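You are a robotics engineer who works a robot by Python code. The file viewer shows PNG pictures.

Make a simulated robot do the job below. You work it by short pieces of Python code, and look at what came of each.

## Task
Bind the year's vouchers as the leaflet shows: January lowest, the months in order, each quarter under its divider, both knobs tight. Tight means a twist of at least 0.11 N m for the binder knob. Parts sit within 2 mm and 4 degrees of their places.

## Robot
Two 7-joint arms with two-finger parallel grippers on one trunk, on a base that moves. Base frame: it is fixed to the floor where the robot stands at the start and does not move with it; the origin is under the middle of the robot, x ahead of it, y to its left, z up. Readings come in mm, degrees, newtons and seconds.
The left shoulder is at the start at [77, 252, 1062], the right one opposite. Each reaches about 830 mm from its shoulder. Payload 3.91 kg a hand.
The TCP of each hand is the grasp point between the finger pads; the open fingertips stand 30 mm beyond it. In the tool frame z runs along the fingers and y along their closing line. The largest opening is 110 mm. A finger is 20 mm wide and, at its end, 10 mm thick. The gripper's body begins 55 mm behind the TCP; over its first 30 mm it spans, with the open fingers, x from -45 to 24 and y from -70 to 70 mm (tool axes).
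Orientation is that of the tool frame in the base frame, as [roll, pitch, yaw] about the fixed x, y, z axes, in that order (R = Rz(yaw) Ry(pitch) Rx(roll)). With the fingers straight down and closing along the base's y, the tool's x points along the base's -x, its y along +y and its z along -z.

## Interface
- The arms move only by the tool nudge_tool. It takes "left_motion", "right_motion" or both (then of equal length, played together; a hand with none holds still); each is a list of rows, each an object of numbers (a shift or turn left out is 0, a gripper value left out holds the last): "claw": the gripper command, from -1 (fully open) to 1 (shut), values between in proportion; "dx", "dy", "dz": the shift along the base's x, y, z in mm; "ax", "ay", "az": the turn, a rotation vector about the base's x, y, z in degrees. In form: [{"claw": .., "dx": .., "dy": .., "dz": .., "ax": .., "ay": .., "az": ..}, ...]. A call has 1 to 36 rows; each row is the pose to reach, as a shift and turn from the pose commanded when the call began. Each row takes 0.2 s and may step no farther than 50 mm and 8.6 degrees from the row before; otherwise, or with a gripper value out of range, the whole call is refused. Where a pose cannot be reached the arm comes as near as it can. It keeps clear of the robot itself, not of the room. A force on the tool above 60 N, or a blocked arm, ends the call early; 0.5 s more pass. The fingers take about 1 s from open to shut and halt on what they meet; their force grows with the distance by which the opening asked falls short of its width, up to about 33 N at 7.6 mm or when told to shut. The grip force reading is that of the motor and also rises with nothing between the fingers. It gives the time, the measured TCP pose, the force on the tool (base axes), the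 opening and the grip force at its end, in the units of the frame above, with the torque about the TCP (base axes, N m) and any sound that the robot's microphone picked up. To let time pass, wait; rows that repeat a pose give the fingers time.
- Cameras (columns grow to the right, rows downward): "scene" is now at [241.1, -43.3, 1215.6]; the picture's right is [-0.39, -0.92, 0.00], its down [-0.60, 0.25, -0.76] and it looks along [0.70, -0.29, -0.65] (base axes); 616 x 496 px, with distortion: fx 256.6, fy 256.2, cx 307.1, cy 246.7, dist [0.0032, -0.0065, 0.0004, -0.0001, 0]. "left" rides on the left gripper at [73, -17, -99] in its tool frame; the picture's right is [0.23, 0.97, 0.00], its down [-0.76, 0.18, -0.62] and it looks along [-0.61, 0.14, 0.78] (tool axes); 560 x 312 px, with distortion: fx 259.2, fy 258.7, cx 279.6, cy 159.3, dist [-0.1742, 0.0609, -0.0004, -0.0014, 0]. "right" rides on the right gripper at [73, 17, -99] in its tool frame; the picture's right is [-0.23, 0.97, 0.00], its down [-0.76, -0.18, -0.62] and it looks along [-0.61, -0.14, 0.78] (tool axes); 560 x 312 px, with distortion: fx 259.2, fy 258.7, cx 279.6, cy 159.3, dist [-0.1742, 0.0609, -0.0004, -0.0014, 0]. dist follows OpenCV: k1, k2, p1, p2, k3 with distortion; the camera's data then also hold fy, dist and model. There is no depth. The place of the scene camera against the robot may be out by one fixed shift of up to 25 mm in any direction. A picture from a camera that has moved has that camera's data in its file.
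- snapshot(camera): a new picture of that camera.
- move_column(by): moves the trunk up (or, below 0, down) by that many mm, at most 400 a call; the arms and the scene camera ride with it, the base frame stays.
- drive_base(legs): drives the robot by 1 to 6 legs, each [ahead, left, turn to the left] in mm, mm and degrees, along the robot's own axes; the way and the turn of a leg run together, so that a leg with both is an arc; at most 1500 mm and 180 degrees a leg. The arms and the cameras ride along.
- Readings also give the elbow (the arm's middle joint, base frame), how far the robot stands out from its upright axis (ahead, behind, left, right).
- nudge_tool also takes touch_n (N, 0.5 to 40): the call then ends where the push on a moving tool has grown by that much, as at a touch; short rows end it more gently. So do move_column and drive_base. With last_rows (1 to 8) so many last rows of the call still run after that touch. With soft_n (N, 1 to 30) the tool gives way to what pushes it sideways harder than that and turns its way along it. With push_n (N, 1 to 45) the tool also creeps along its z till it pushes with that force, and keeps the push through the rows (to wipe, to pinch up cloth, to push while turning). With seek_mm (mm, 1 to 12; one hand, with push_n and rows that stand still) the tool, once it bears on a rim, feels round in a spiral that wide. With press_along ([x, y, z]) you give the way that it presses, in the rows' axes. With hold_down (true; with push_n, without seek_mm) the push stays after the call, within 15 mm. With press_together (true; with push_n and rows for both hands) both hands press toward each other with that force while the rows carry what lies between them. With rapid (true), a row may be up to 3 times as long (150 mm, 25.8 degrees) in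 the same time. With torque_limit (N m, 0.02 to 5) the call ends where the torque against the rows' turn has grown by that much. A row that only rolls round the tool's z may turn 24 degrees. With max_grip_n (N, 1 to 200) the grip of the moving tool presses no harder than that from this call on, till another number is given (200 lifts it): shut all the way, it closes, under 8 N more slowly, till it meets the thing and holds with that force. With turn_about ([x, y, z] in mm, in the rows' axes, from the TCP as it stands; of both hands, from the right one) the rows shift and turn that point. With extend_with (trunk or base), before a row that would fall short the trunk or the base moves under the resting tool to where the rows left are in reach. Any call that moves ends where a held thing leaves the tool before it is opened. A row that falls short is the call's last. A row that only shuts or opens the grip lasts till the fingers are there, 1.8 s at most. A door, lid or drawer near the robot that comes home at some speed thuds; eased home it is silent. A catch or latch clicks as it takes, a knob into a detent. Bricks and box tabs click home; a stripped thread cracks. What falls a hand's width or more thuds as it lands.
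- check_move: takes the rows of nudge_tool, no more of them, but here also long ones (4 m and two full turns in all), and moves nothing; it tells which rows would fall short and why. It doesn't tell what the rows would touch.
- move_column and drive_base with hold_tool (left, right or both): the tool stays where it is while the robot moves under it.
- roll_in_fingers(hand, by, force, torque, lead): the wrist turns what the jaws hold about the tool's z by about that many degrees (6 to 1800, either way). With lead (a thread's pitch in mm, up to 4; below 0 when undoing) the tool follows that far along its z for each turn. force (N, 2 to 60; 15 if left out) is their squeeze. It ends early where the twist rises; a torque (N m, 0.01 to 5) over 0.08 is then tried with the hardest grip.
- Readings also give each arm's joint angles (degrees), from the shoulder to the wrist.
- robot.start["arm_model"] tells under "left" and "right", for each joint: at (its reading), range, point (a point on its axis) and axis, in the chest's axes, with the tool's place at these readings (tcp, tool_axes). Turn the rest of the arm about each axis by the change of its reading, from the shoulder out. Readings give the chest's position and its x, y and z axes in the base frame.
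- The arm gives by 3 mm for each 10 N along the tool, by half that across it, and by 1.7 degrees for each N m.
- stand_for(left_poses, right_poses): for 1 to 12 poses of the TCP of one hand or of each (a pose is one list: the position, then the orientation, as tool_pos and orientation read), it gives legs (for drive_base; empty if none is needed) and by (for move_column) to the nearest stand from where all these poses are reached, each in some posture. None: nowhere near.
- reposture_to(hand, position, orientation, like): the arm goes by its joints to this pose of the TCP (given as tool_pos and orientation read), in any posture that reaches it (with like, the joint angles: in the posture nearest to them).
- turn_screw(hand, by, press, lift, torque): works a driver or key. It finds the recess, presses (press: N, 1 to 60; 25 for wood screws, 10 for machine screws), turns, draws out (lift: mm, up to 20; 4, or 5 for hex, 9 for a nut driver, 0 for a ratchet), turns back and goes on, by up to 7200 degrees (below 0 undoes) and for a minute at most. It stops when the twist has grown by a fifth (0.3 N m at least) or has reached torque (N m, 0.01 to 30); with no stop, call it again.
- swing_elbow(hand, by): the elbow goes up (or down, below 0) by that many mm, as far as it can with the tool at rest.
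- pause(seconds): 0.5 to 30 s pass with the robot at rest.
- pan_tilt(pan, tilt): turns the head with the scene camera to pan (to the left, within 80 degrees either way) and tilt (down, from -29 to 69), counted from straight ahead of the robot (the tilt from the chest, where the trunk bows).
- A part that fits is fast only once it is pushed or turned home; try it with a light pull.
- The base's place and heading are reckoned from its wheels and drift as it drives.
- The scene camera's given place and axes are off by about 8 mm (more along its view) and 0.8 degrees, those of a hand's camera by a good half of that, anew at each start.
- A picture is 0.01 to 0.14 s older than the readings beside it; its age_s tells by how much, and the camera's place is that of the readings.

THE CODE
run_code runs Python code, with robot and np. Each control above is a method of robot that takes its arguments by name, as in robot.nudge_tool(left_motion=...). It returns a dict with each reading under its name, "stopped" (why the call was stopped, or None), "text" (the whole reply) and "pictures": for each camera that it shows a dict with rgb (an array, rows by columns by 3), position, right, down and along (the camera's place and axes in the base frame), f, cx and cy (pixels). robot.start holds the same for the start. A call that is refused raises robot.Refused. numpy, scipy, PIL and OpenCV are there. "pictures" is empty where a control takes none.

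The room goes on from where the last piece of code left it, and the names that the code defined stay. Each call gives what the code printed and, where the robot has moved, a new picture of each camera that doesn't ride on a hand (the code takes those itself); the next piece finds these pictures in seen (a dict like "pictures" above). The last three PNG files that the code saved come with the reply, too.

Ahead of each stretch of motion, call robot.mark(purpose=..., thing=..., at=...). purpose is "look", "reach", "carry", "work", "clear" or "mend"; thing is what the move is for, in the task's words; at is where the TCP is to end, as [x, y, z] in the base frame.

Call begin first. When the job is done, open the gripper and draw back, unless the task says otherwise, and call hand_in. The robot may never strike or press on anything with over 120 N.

Request:
begin()

```text
The code runs in /workdir/runs/start0.
time: 0.0
left_tool_pos: [430.4, 40.5, 1075.7]
left_orientation: [179.9, 0.0, 180.0]
left_contact_force: [0.4, 0.4, 0.9]
left_moment: [0.01, 0.01, -0.02]
left_grip_width: 109.9
left_grasp_force: 0.0
left_joint angles: [131.6, 15.4, -64.9, 99.5, 104.8, -115.2, 89.4]
left_elbow: [398.5, 314.2, 1131.7]
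right_tool_pos: [383.2, -415.4, 1060.6]
right_orientation: [-179.9, 0.0, -179.9]
right_contact_force: [0.2, -0.6, 0.8]
right_moment: [0.01, 0.04, 0.01]
right_grip_width: 110.0
right_grasp_force: 0.1
right_joint angles: [29.8, 113.6, 21.8, 114.8, 119.5, -96.0, 31.4]
right_elbow: [110.0, -551.8, 1201.3]
trunk travel left (down, up): [-325.0, 189.0]
robot x, y, heading: [1.0, -2.8, 0.2]
stands out: [487.0, 311.0, 382.0, 631.0]
chest position: [59.9, -0.2, 1073.5]
chest axes: [[0.8457, 0.0, -0.5337], [0.0, 1.0, 0.0], [0.5337, 0.0, 0.8457]]
head pan, tilt: [-22.9, 40.9]
at 0 s; pictures: scene
```

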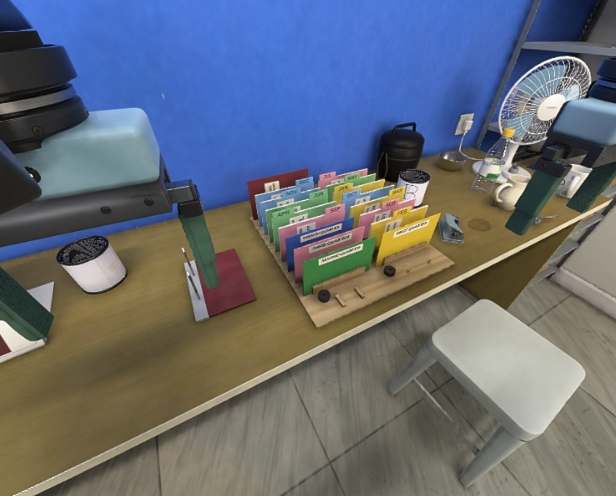

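```python
from PIL import Image
import cv2, json
print(robot.start.keys())
print(robot.start['text'] if 'text' in robot.start else '')
print(json.dumps(robot.start['arm_model'])[:3000])
def save(p,name,scale=1,box=None):
    im=Image.fromarray(p['rgb'])
    if box: im=im.crop(box)
    if scale!=1: im=im.resize((int(im.width*scale),int(im.height*scale)),Image.LANCZOS)
    im.save(name)
def snap(c):
    r=robot.snapshot(camera=c)
    return r['pictures'][c]
S0=snap('scene');L0=snap('left');R0=snap('right')
for p in (S0,L0,R0): print({k:v for k,v in p.items() if k!='rgb'})
save(S0,'s.png',4,(160,140,480,340));save(L0,'l.png',2);save(R0,'r.png',2)
```

```text
dict_keys(['stopped', 'text', 'time', 'left_tool_pos', 'left_orientation', 'left_contact_force', 'left_moment', 'left_grip_width', 'left_grasp_force', 'left_joint angles', 'left_elbow', 'right_tool_pos', 'right_orientation', 'right_contact_force', 'right_moment', 'right_grip_width', 'right_grasp_force', 'right_joint angles', 'right_elbow', 'trunk travel left (down, up)', 'robot x, y, heading', 'stands out', 'chest position', 'chest axes', 'head pan, tilt', 'pictures', 'arm_model'])
time: 0.0
left_tool_pos: [430.4, 40.5, 1075.7]
left_orientation: [179.9, 0.0, 180.0]
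left_contact_force: [0.4, 0.4, 0.9]
left_moment: [0.01, 0.01, -0.02]
left_grip_width: 109.9
left_grasp_force: 0.0
left_joint angles: [131.6, 15.4, -64.9, 99.5, 104.8, -115.2, 89.4]
left_elbow: [398.5, 314.2, 1131.7]
right_tool_pos: [383.2, -415.4, 1060.6]
right_orientation: [-179.9, 0.0, -179.9]
right_contact_force: [0.2, -0.6, 0.8]
right_moment: [0.01, 0.04, 0.01]
right_grip_width: 110.0
right_grasp_force: 0.1
right_joint angles: [29.8, 113.6, 21.8, 114.8, 119.5, -96.0, 31.4]
right_elbow: [110.0, -551.8, 1201.3]
trunk travel left (down, up): [-325.0, 189.0]
robot x, y, heading: [1.0, -2.8, 0.2]
stands out: [487.0, 311.0, 382.0, 631.0]
chest position: [59.9, -0.2, 1073.5]
chest axes: [[0.8457, 0.0, -0.5337], [0.0, 1.0, 0.0], [0.5337, 0.0, 0.8457]]
head pan, tilt: [-22.9, 40.9]
{"left": {"at": [131.59, 15.43, -64.9, 99.5, 104.76, -115.17, 89.45], "range": [[-66.0, 170.0], [-23.0, 147.0], [-147.0, 147.0], [2.0, 144.0], [-164.0, 164.0], [-115.0, 115.0], [-172.0, 172.0]], "point": [[20.0, 182.0, 0.0], [20.0, 252.0, 0.0], [92.0, 278.6, 63.9], [256.9, 314.4, 227.3], [256.2, 229.0, 284.5], [210.4, 40.0, 360.7], [239.7, 39.9, 314.2]], "axis": [[0.0, -1.0, 0.0], [-0.6638, 0.0, 0.7479], [-0.7209, -0.2661, -0.6399], [0.6856, -0.409, -0.6023], [0.219, 0.9048, -0.3651], [-0.846, -0.0103, -0.533], [-0.533, 0.0004, 0.8461]], "slides": [false, false, false, false, false, false, false], "tcp": [311.7, 39.9, 200.0], "tool_axes": [[-0.8461, -0.0007, -0.533], [-0.0004, 1.0, -0.0007], [0.533, -0.0004, -0.8461]]}, "right": {"at": [29.79, 113.63, 21.77, 114.77, 119.45, -95.97, 31.44], "range": [[-66.0, 170.0], [-23.0, 147.0], [-147.0, 147.0], [2.0, 144.0], [-164.0, 164.0], [-115.0, 115.0], [-172.0, 172.0]], "point": [[20.0, -182.0, 0.0], [20.0, -252.0, 0.0], [0.1, -343.5, 34.7], [-27.1, -552.4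, 138.4], [40.5, -524.5, 210.6], [178.8, -416.2, 323.6], [208.1, -416.2, 277.1]], "axis": [[0.0, -1.0, 0.0], [-0.8679, 0.0, -0.4968], [-0.1991, -0.9162, 0.3478], [-0.7446, 0.3722, 0.5541], [0.6619, 0.5188, 0.541], [0.4411, -0.8532, 0.2785], [0.5338, 0.0, -0.8456]], "slides": [false, false, false, false, false, false, false], "tcp": [280.2, -416.1, 163.0], "tool_axes": [[-0.8456, -0.0001, -0.5338], [-0.0001, 1.0, 0.0], [0.5338, 0.0, -0.8456]]}}
{'position': array([ 241.1,  -43.3, 1215.6]), 'right': array([-0.3893, -0.9211,  0.    ]), 'down': array([-0.6028,  0.2547, -0.7562]), 'along': array([ 0.6965, -0.2944, -0.6544]), 'f': 256.6, 'cx': 307.1, 'cy': 246.7, 'fy': 256.2, 'dist': array([ 0.0032, -0.0065,  0.0004, -0.0001,  0.    ]), 'model': 'radial', 'age_s': 0.116}
{'position': array([ 357.6,   22.4, 1174.2]), 'right': array([-0.229 ,  0.9735, -0.0014]), 'down': array([0.7614, 0.18  , 0.6227]), 'along': array([ 0.6064,  0.1416, -0.7825]), 'f': 259.2, 'cx': 279.6, 'cy': 159.3, 'fy': 258.7, 'dist': array([-0.1742,  0.0609, -0.0004, -0.0014,  0.    ]), 'model': 'radial', 'age_s': 0.108}
{'position': array([ 309.6, -398.1, 1160.5]), 'right': array([ 0.2254,  0.9743, -0.0012]), 'down': array([ 0.762 , -0.1754,  0.6234]), 'along': array([ 0.6071, -0.1415, -0.7819]), 'f': 259.2, 'cx': 279.6, 'cy': 159.3, 'fy': 258.7, 'dist': array([-0.1742,  0.0609, -0.0004, -0.0014,  0.    ]), 'model': 'radial', 'age_s': 0.113}
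at 0 s; pictures: s.png, l.png, r.png
```

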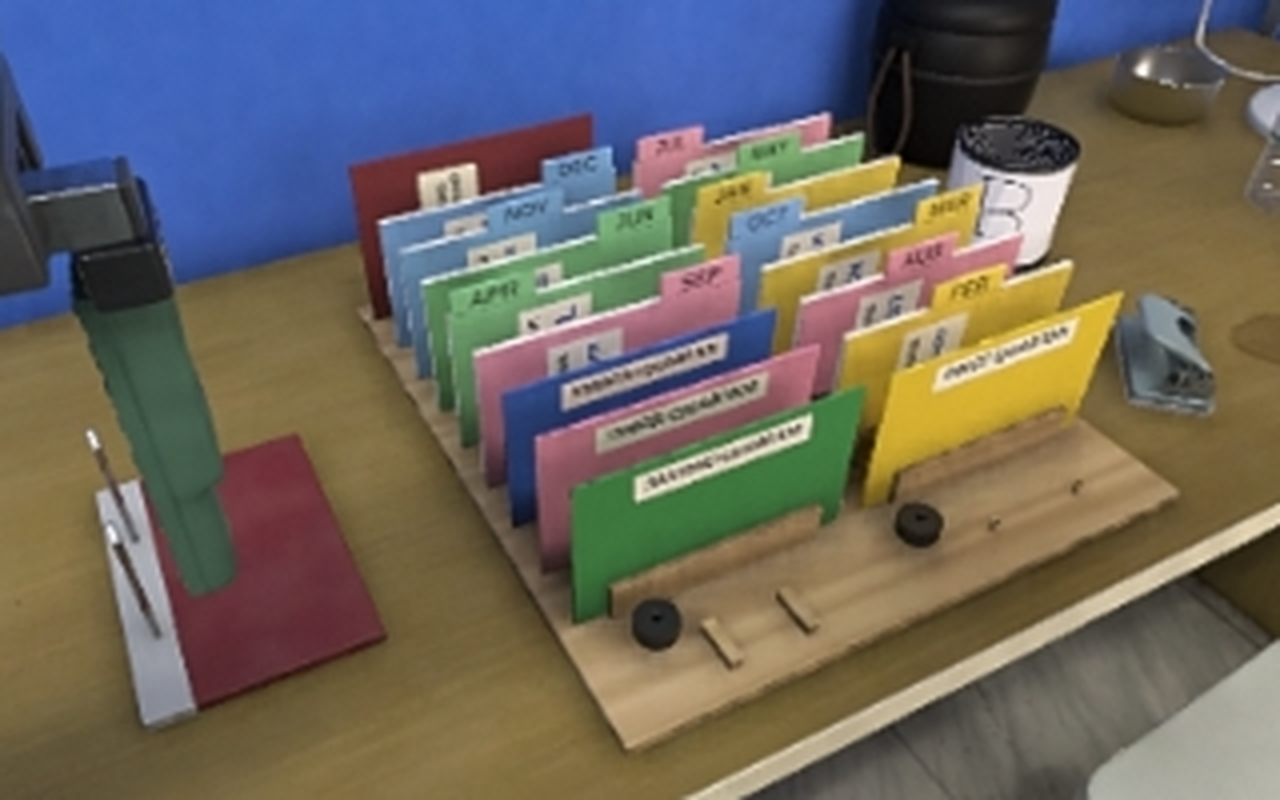

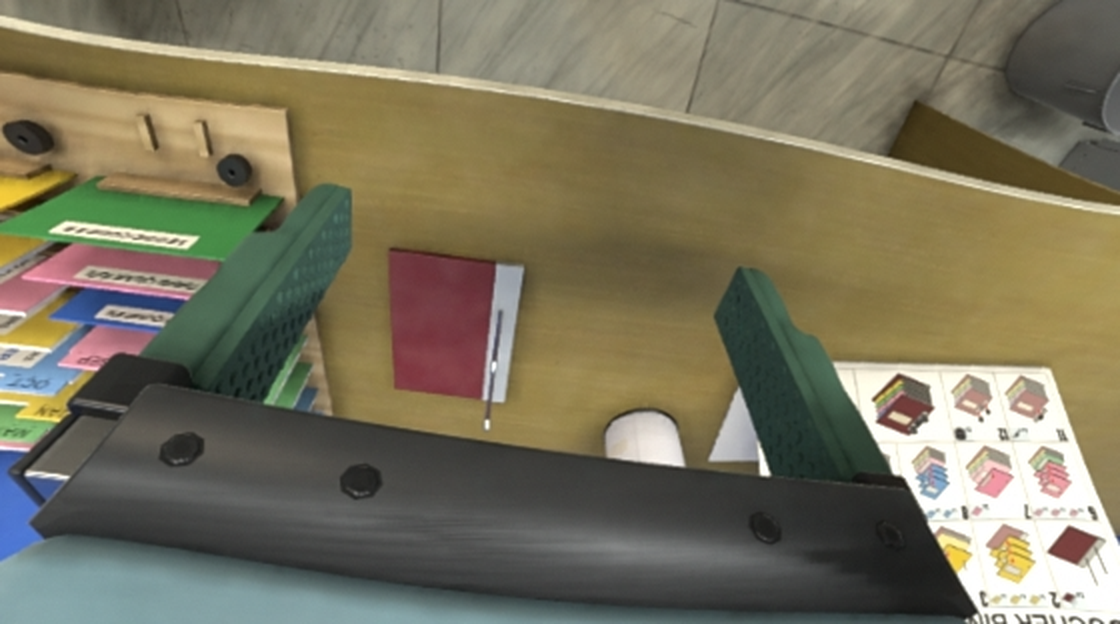

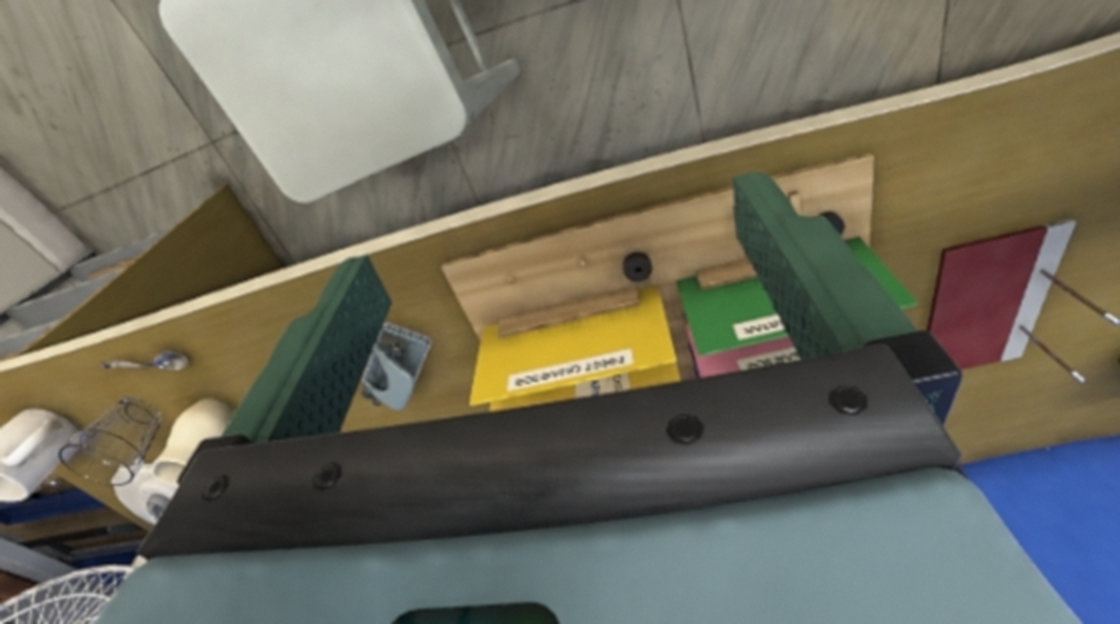

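```python
from scipy.spatial.transform import Rotation as Rot
def Kof(p): return np.array([[p['f'],0,p['cx']],[0,p.get('fy',p['f']),p['cy']],[0,0,1.]])
def Rof(p):
    M=np.array([p['right'],p['down'],p['along']]).T
    u,s,vt=np.linalg.svd(M); return u@vt
def ray(p,uv):
    x=cv2.undistortPointsIter(np.array([[uv]],float),Kof(p),np.array(p['dist'],float),None,None,(3,100,1e-10))[0,0]
    d=Rof(p)@np.array([x[0],x[1],1]); return np.array(p['position'],float),d/np.linalg.norm(d)
def onz(p,uv,z):
    o,d=ray(p,uv); return o+d*(z-o[2])/d[2]
def onplane(p,uv,pt,n):
    o,d=ray(p,uv); n=np.array(n,float); return o+d*((np.array(pt)-o)@n)/(d@n)
def proj(p,X):
    X=np.atleast_2d(np.array(X,float)); Xc=(X-p['position'])@Rof(p)
    return cv2.projectPoints(Xc,np.zeros(3),np.zeros(3),Kof(p),np.array(p['dist'],float))[0][:,0]
def tri(obs):
    A=np.zeros((3,3));b=np.zeros(3);rs=[]
    for p,uv in obs:
        o,d=ray(p,uv);M=np.eye(3)-np.outer(d,d);A+=M;b+=M@o;rs.append((o,M))
    X=np.linalg.solve(A,b)
    return X.round(1),[round(float(np.linalg.norm(M@(X-o))),1) for o,M in rs]
print('binder corner',tri([(S0,(160+385/4,140+637/4)),(L0,(390/2,249/2)),(R0,(943/2,250/2))]))
print('binder corner2',tri([(S0,(160+143/4,140+724/4)),(L0,(524/2,266/2)),(R0,(1076/2,221/2))]))
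print('rack corner',tri([(S0,(160+628/4,140+748/4)),(L0,(287/2,110/2)),(R0,(873/2,155/2))]))
print('knob1',tri([(S0,(160+657/4,140+618/4)),(L0,(232/2,172/2))]))
print('knob2',tri([(S0,(160+920/4,140+519/4)),(L0,(24/2,138/2)),(R0,(637/2,268/2))]))
print('post1',tri([(S0,(160+110/4,140+527/4)),(L0,(493/2,366/2)),(R0,(1115/2,319/2))]))
print('post2',tri([(S0,(160+92/4,140+434/4)),(L0,(487/2,426/2)),(R0,(1081/2,379/2))]))
robot.mark(purpose='look',thing='leaflet',at=[430,40,1076])
r=robot.pan_tilt(pan=35,tilt=45)
S1=snap('scene'); save(S1,'s.png',2)
save(L0,'l.png',6,(400,170,560,312))
```

```text
binder corner (array([630.7, -77.8, 746.9]), [10.3, 9.7, 1.5])
binder corner2 (array([621.7,  52.4, 749.4]), [9.4, 8.1, 1.9])
rack corner (array([ 510. , -171.8,  752.4]), [11.6, 9.6, 2.9])
knob1 (array([ 597.8, -241.5,  719.1]), [7.9, 7.9])
knob2 (array([ 568.2, -389.8,  775.4]), [10.8, 10.4, 2.2])
post1 (array([676.8,  39.4, 836.7]), [6.5, 7.0, 0.7])
post2 (array([757.4,  44.8, 838. ]), [7.4, 7.8, 0.6])
at 2 s; pictures: scene, s.png, l.png
```

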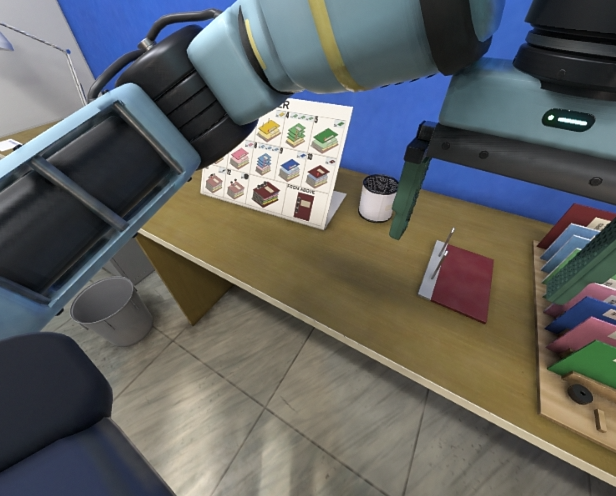

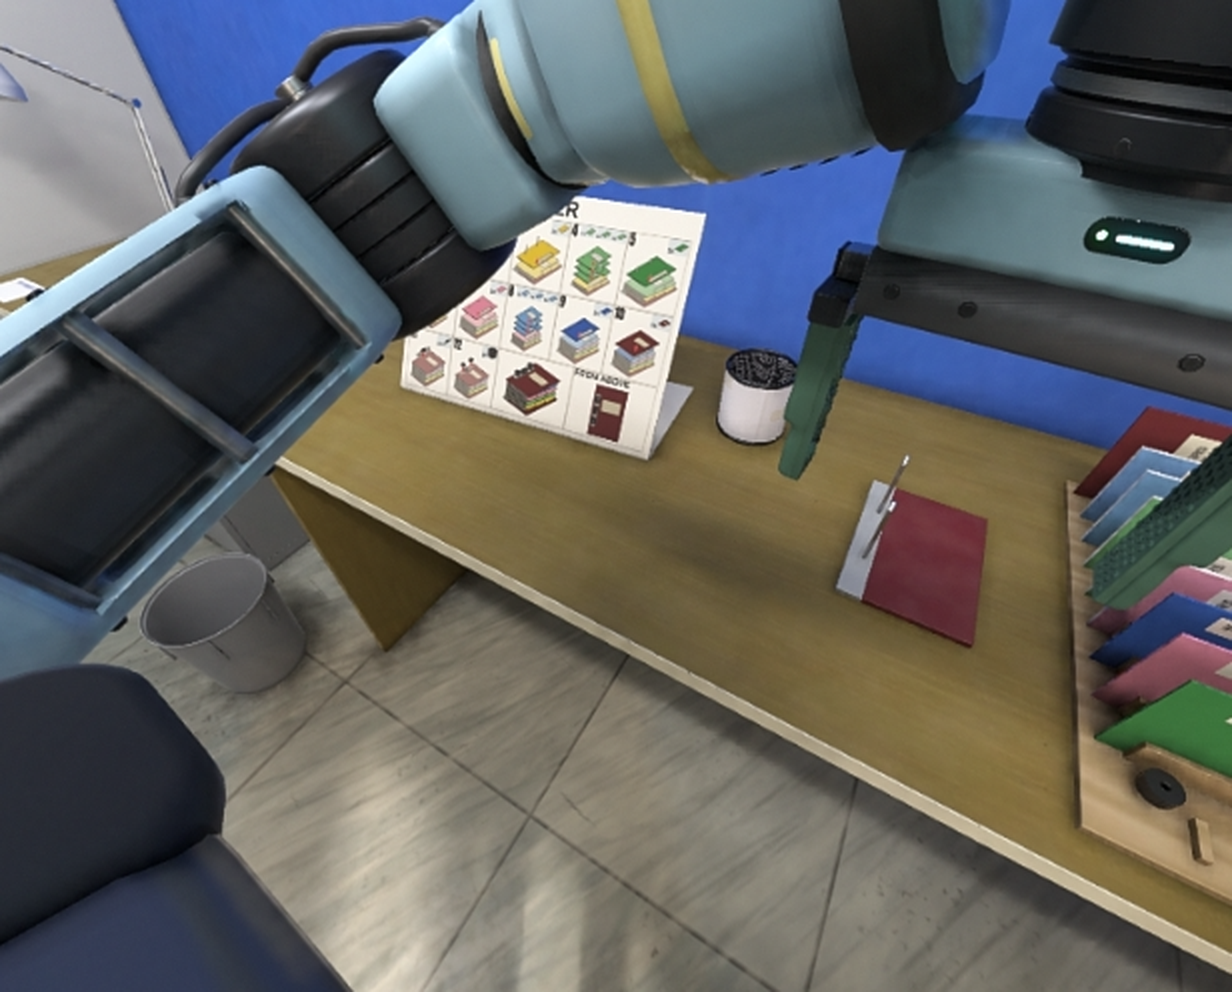

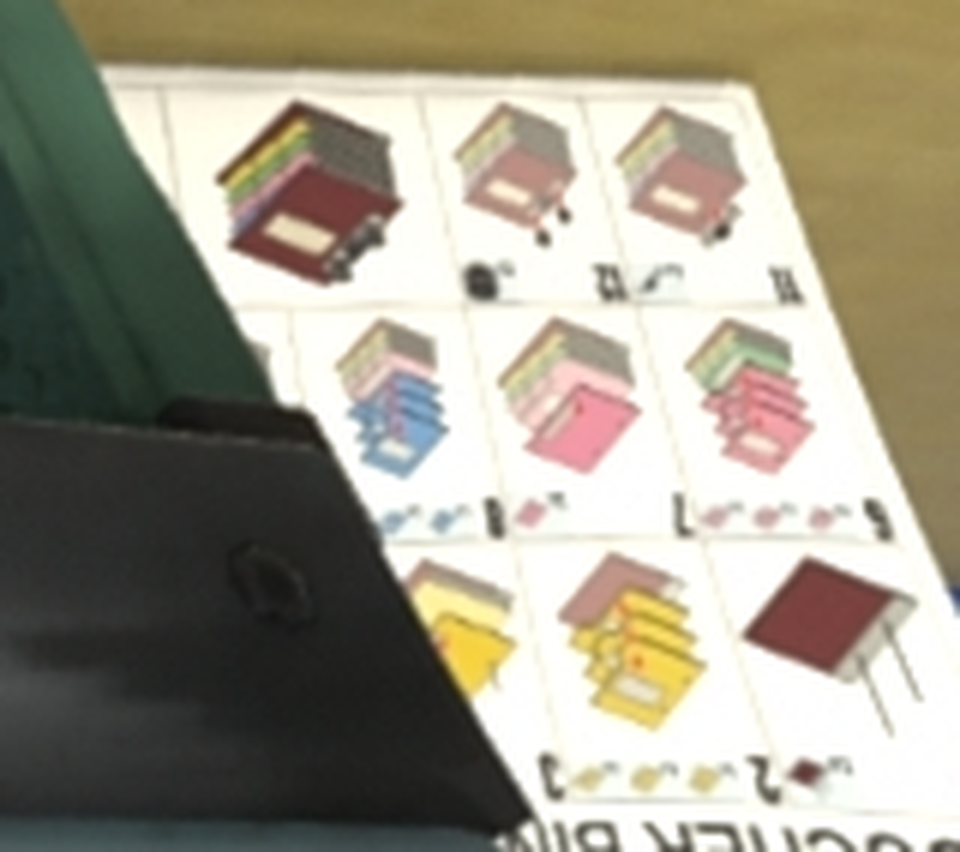

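```python
print({k:v for k,v in S1.items() if k!='rgb'})
save(S1,'s.png',8,(195,90,360,235))
save(S0,'s2.png',8,(290,220,470,335))
save(R0,'r.png',5,(210,60,460,210))
for uv in [(200.5,193),(325,229)]: print(onz(S1,uv,745))
print(onz(L0,(1049/2,366/2),745))
```

```text
{'position': array([ 225.9,   60.9, 1207.7]), 'right': array([ 0.5723, -0.8201,  0.    ]), 'down': array([-0.5801, -0.4048, -0.7068]), 'along': array([ 0.5797,  0.4045, -0.7074]), 'f': 256.6, 'cx': 307.1, 'cy': 246.7, 'fy': 256.2, 'dist': array([ 0.0032, -0.0065,  0.0004, -0.0001,  0.    ]), 'model': 'radial', 'age_s': 0.087}
[609.49403092 747.57616777 745.        ]
[689.38312036 324.55325468 745.        ]
[619.87939496 746.40151512 745.        ]
at 2 s; pictures: s.png, s2.png, r.png
```

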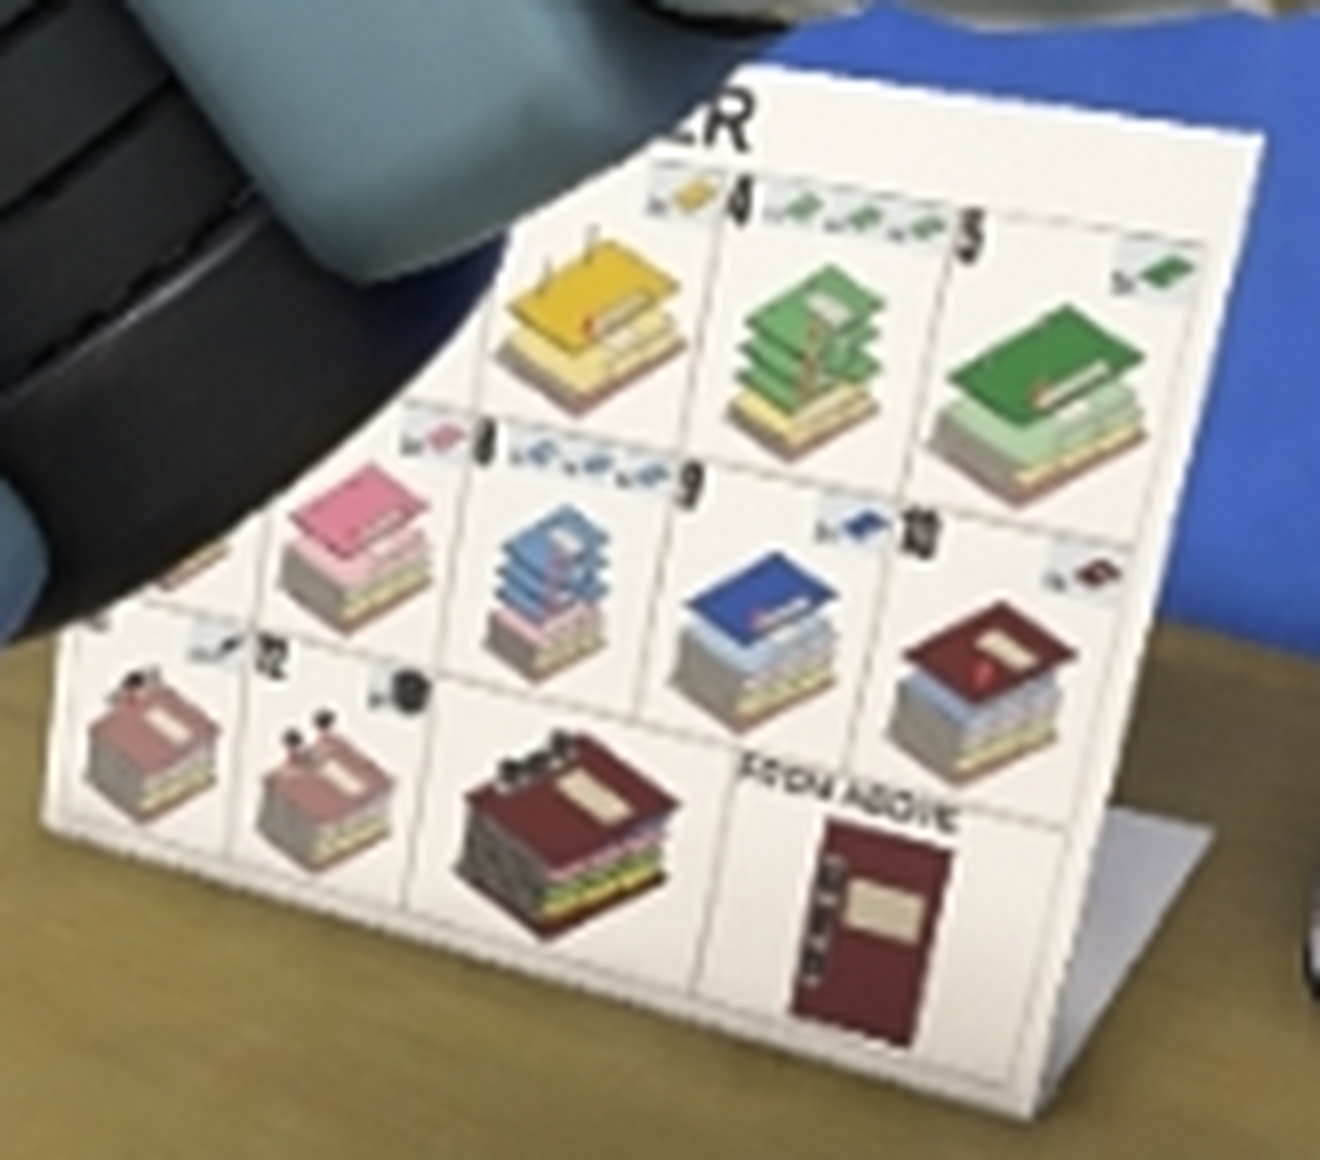

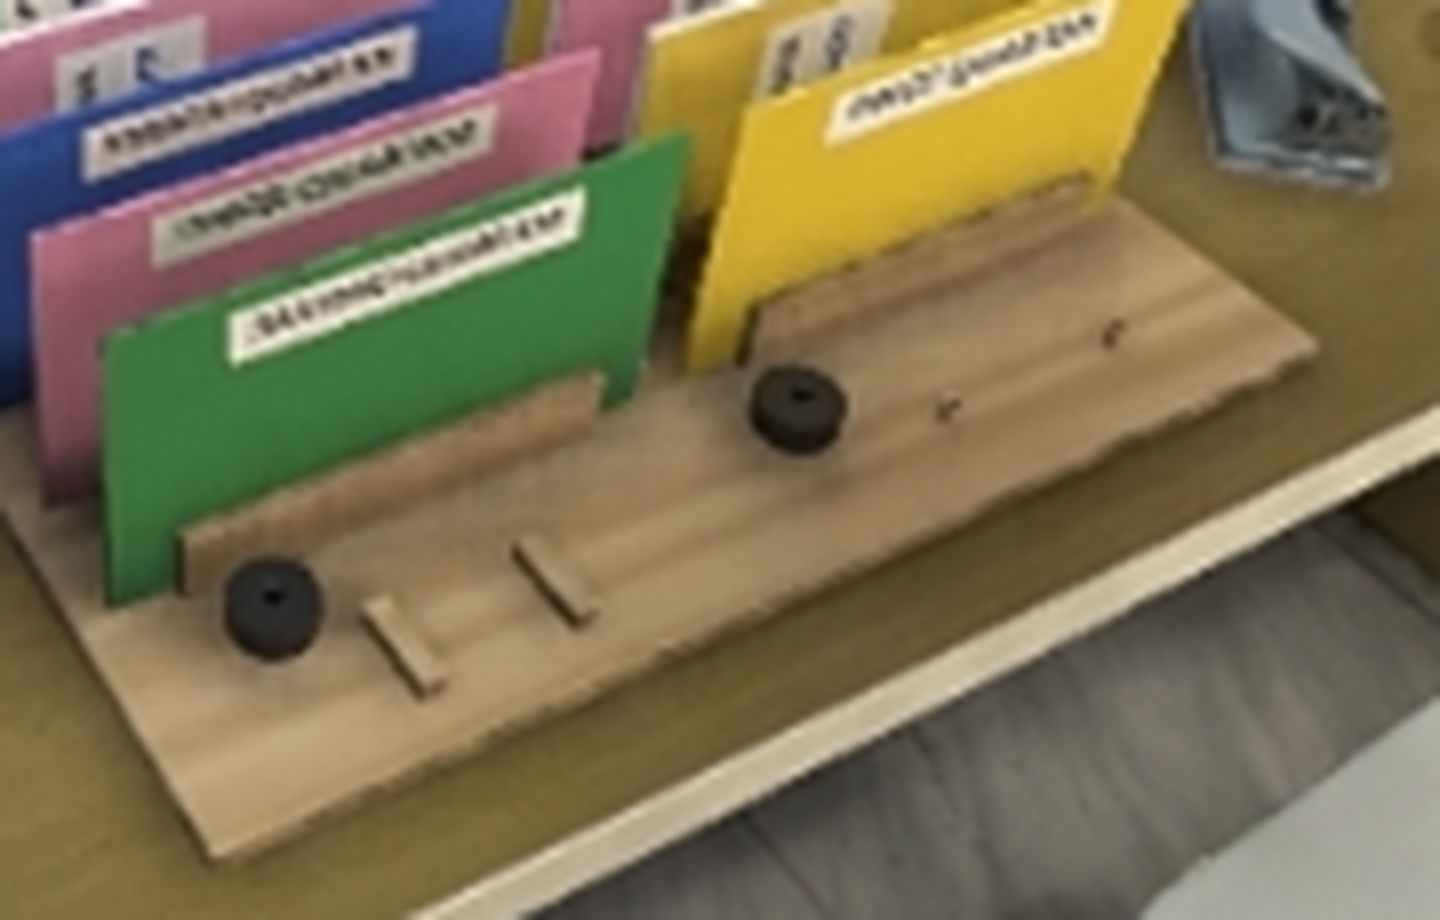

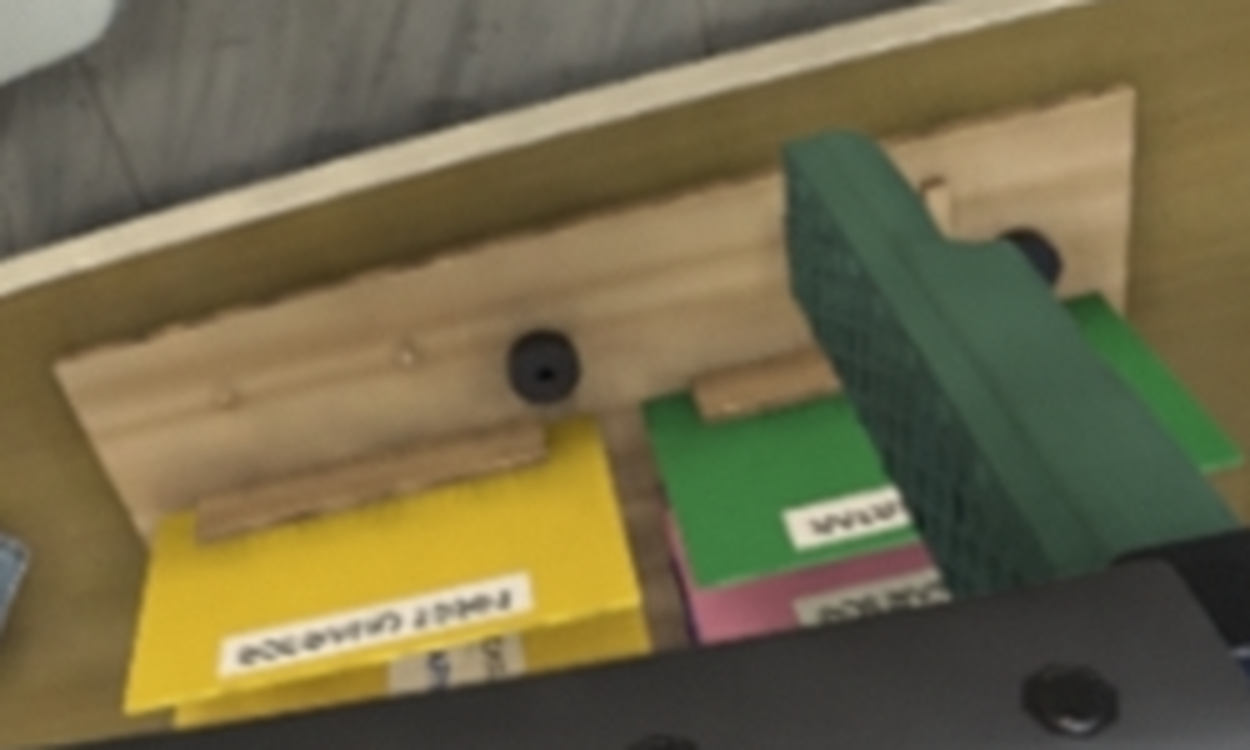

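```python
save(S0,'s.png',5,(360,100,616,290))
save(R0,'r.png',6,(0,120,240,280))
save(S1,'s2.png',5,(340,150,616,400))
```

```text
at 2 s; pictures: s.png, r.png, s2.png
```

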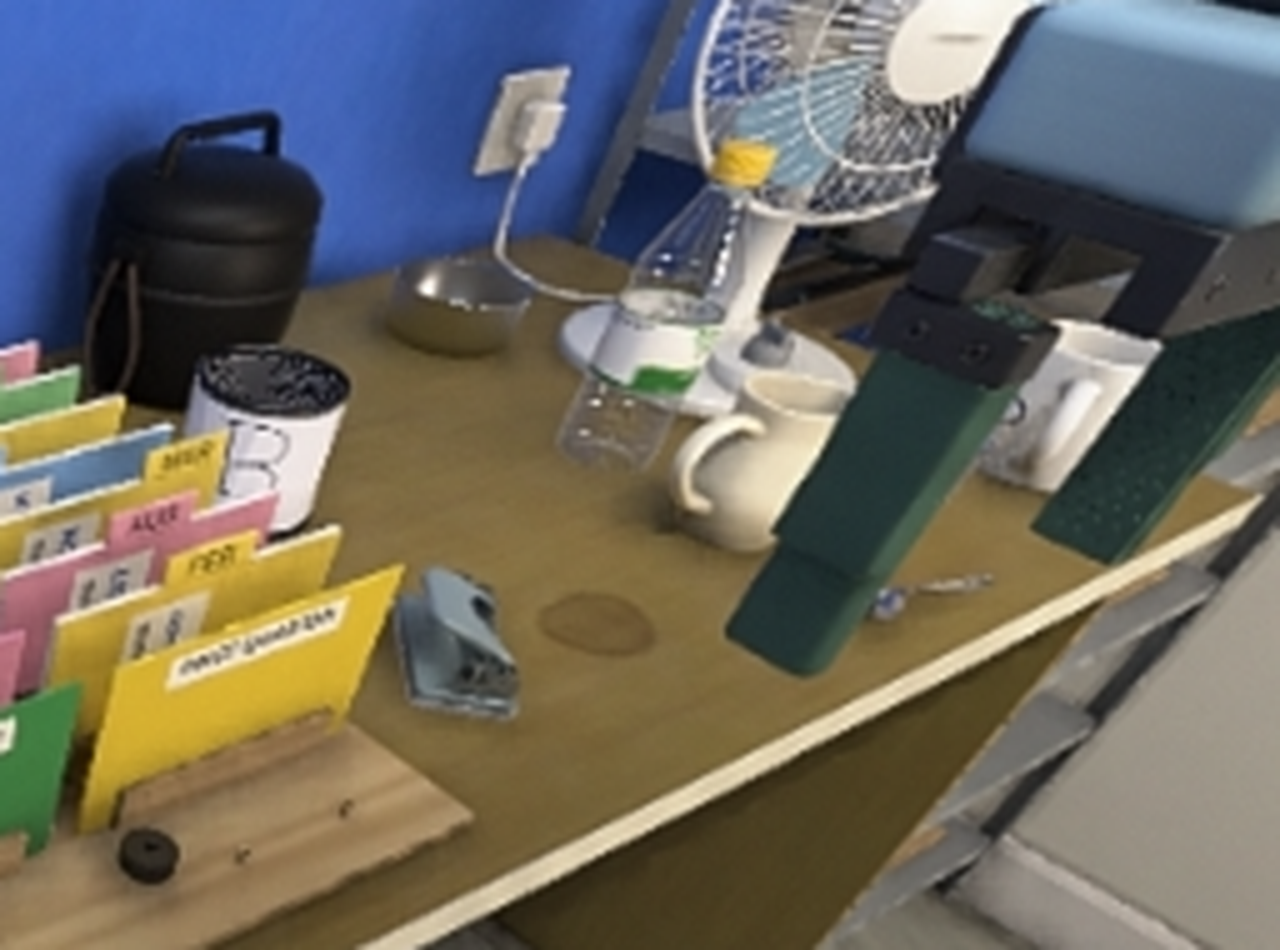

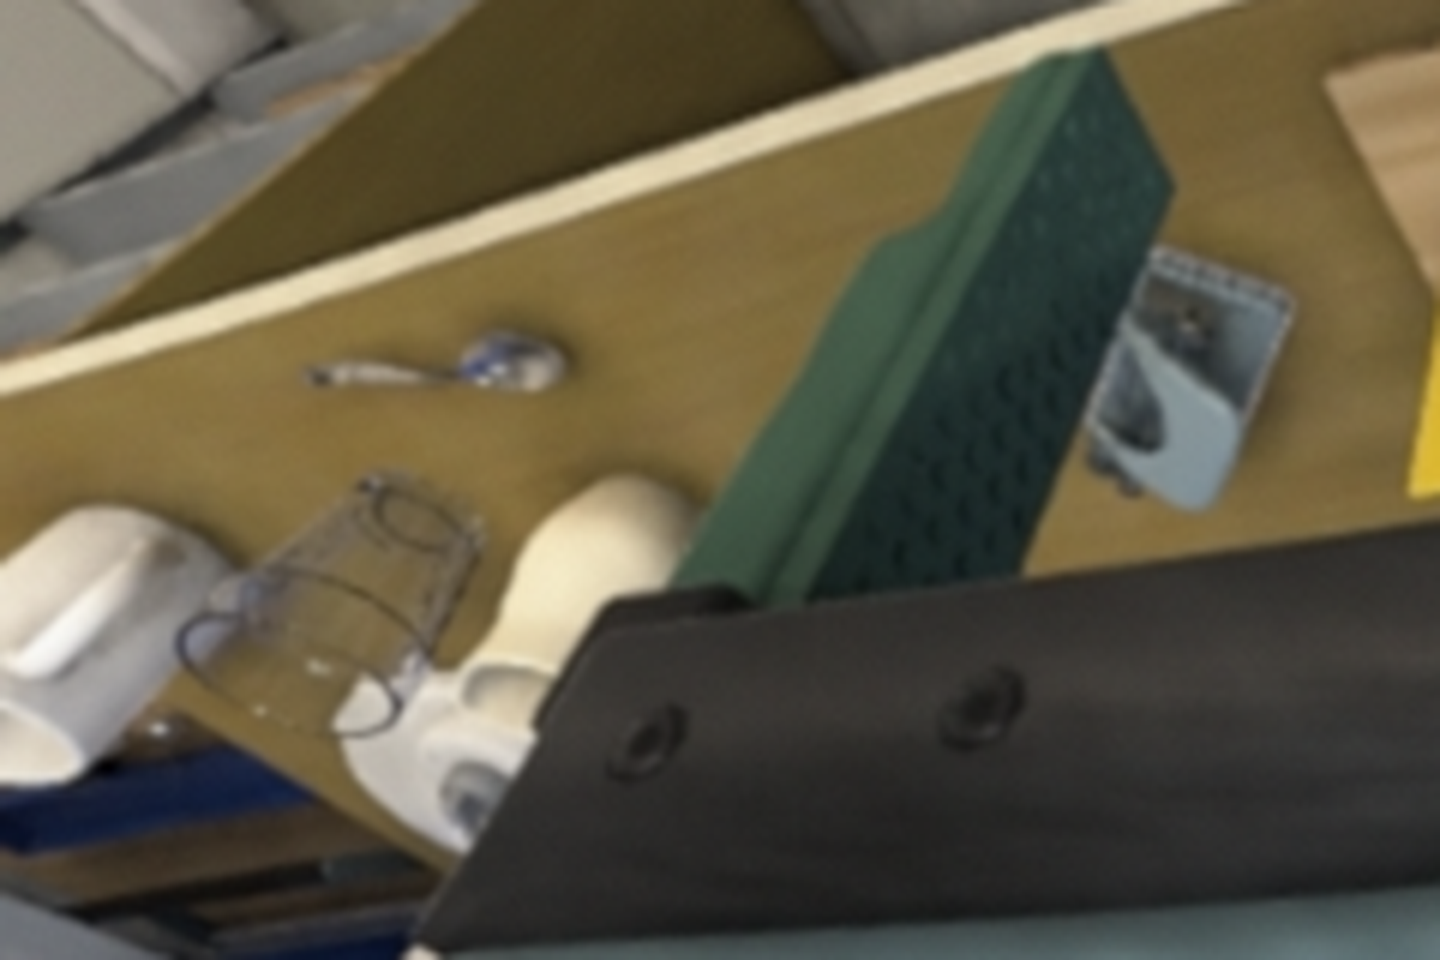

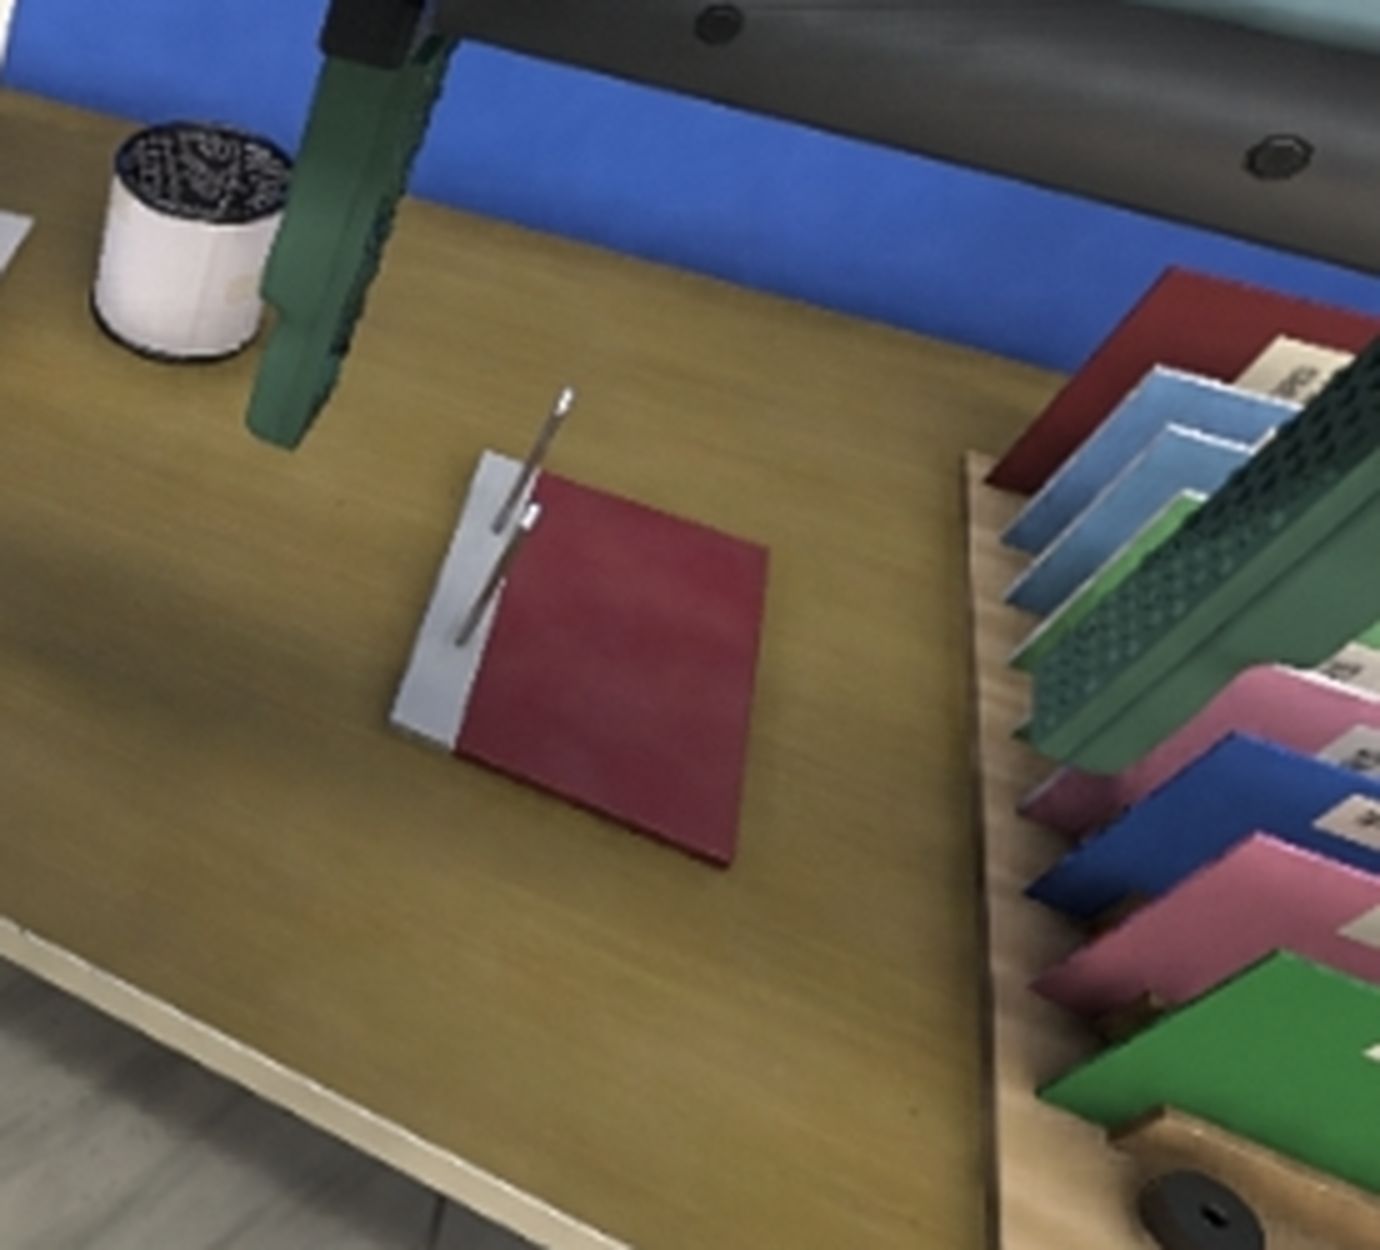

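```python
print('binder corner',tri([(L0,(390/2,249/2)),(R0,(943/2,250/2))]))
print('binder corner2',tri([(L0,(524/2,266/2)),(R0,(1076/2,221/2))]))
print('rack corner',tri([(L0,(287/2,110/2)),(R0,(873/2,155/2))]))
print('knob2',tri([(L0,(24/2,138/2)),(R0,(637/2,268/2))]))
print('post1',tri([(L0,(493/2,366/2)),(R0,(1115/2,319/2))]))
print('post2',tri([(L0,(487/2,426/2)),(R0,(1081/2,379/2))]))
print('post1b',tri([(L0,(500/2,312/2)),(R0,(1043/2,271/2))]))
np.set_printoptions(precision=1,suppress=True)
for uv in [(390,249),(524,266),(504,403),(395,389)]: print('binder',onz(L0,np.array(uv)/2,755))
for uv in [(0,20),(300,70),(600,108),(900,165)]: print('edge',onz(L0,np.array(uv)/2,748))
for uv in [(0,352),(400,237),(800,118),(1100,40)]: print('edgeR',onz(R0,np.array(uv)/2,748))
for uv in [(57,362),(1134,88),(230,398),(407,355),(545,370)]: print('rackR',onz(R0,(210+uv[0]/5,60+uv[1]/5),757))
for uv in [(145,130),(203,138),(234,170)]: print('rackL',onz(L0,np.array(uv)/2,760))
for uv in [(300,205),(465,135),(160,20)]: print('stool',onz(R0,np.array(uv)/2,450))
for uv in [(484,299),(430,343),(528,441),(585,373)]: print('stoolS',onz(S0,uv,450))
for uv in [(628,748),(1178,492),(358,312)]: print('rackS',onz(S0,(160+uv[0]/4,140+uv[1]/4),757))
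for uv in [(575,622),(542,572),(512,525),(487,485),(464,445),(440,408),(418,378),(398,345),(375,318)]: print('card bl',onz(S0,(160+uv[0]/4,140+uv[1]/4),757))
print(robot.stand_for(right_poses=[[900,-470,860,180,0,90],[600,-470,860,180,0,90],[900,-270,860,180,0,90]]))
```

```text
binder corner (array([634. , -77.7, 751.2]), [4.6, 4.6])
binder corner2 (array([623.7,  50.9, 754.6]), [3.3, 3.3])
rack corner (array([ 514.9, -170. ,  755.3]), [4.0, 4.0])
knob2 (array([ 573.4, -388. ,  776.7]), [5.1, 5.1])
post1 (array([677.6,  38. , 840.3]), [3.7, 3.7])
post2 (array([758.9,  44.2, 841.5]), [4.1, 4.1])
post1b (array([678.9,  37.4, 759.2]), [4.6, 4.6])
binder [637.  -77.8 755. ]
binder [627.4  50.6 755. ]
binder [823.6  63.6 755. ]
binder [831.4 -66.7 755. ]
edge [ 498.2 -391.7  748. ]
edge [ 486.4 -162.   748. ]
edge [467.2  81.7 748. ]
edge [441.5 361.7 748. ]
edgeR [  527.4 -1155.3   748. ]
edgeR [ 503.3 -593.8  748. ]
edgeR [ 469.7 -233.6  748. ]
edgeR [454.6  -0.2 748. ]
rackR [ 536.4 -561.9  757. ]
rackR [ 509.9 -170.8  757. ]
rackR [ 566.7 -503.7  757. ]
rackR [ 562.9 -435.   757. ]
rackR [ 580.7 -386.2  757. ]
rackL [ 557.7 -298.8  760. ]
rackL [ 555.3 -246.5  760. ]
rackL [ 580.7 -221.6  760. ]
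stool [ 549.9 -868.7  450. ]
stool [ 512.  -580.6  450. ]
stool [ 257.4 -921.6  450. ]
stoolS [ 530.  -874.2  450. ]
stoolS [ 472.6 -565.3  450. ]
stoolS [ 178.3 -602.   450. ]
stoolS [ 220.1 -916.2  450. ]
rackS [ 494.6 -172.   757. ]
rackS [ 524.9 -570.4  757. ]
rackS [ 926.5 -136.8  757. ]
card bl [ 578.2 -177.6  757. ]
card bl [ 619.7 -173.8  757. ]
card bl [ 662.4 -170.4  757. ]
card bl [ 701.9 -167.6  757. ]
card bl [ 744.5 -165.7  757. ]
card bl [ 788.  -162.1  757. ]
card bl [ 826.9 -157.2  757. ]
card bl [ 871.7 -154.4  757. ]
card bl [ 913.2 -147.1  757. ]
{'stopped': None, 'text': 'legs: [[375.0, 0.0, 0.0]]\nby: 0.0', 'legs': [[375.0, 0.0, 0.0]], 'by': 0.0, 'pictures': {}}
at 2 s; pictures: scene
```

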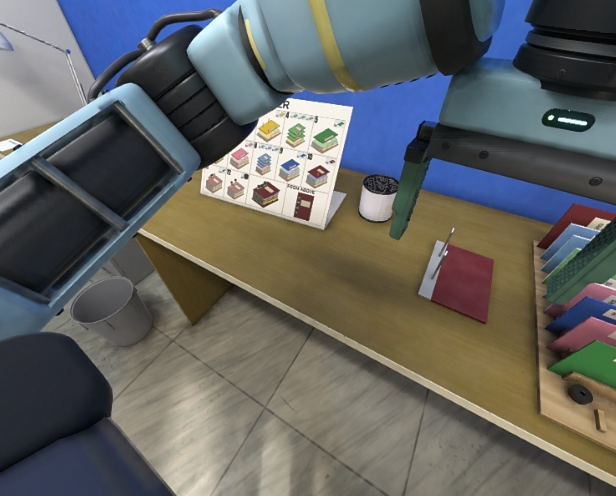

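```python
robot.mark(purpose='look',thing='floor in front of the desk',at=[383,-415,1061])
r=robot.pan_tilt(pan=-10,tilt=66)
S2=snap('scene'); save(S2,'s.png',2)
print({k:v for k,v in S2.items() if k!='rgb'})
```

```text
{'position': array([ 211.3,  -12.8, 1174.2]), 'right': array([-0.2, -1. ,  0. ]), 'down': array([-0.9,  0.2, -0.4]), 'along': array([ 0.4, -0.1, -0.9]), 'f': 256.6, 'cx': 307.1, 'cy': 246.7, 'fy': 256.2, 'dist': array([ 0., -0.,  0., -0.,  0.]), 'model': 'radial', 'age_s': 0.109}
at 3 s; pictures: scene, s.png
```

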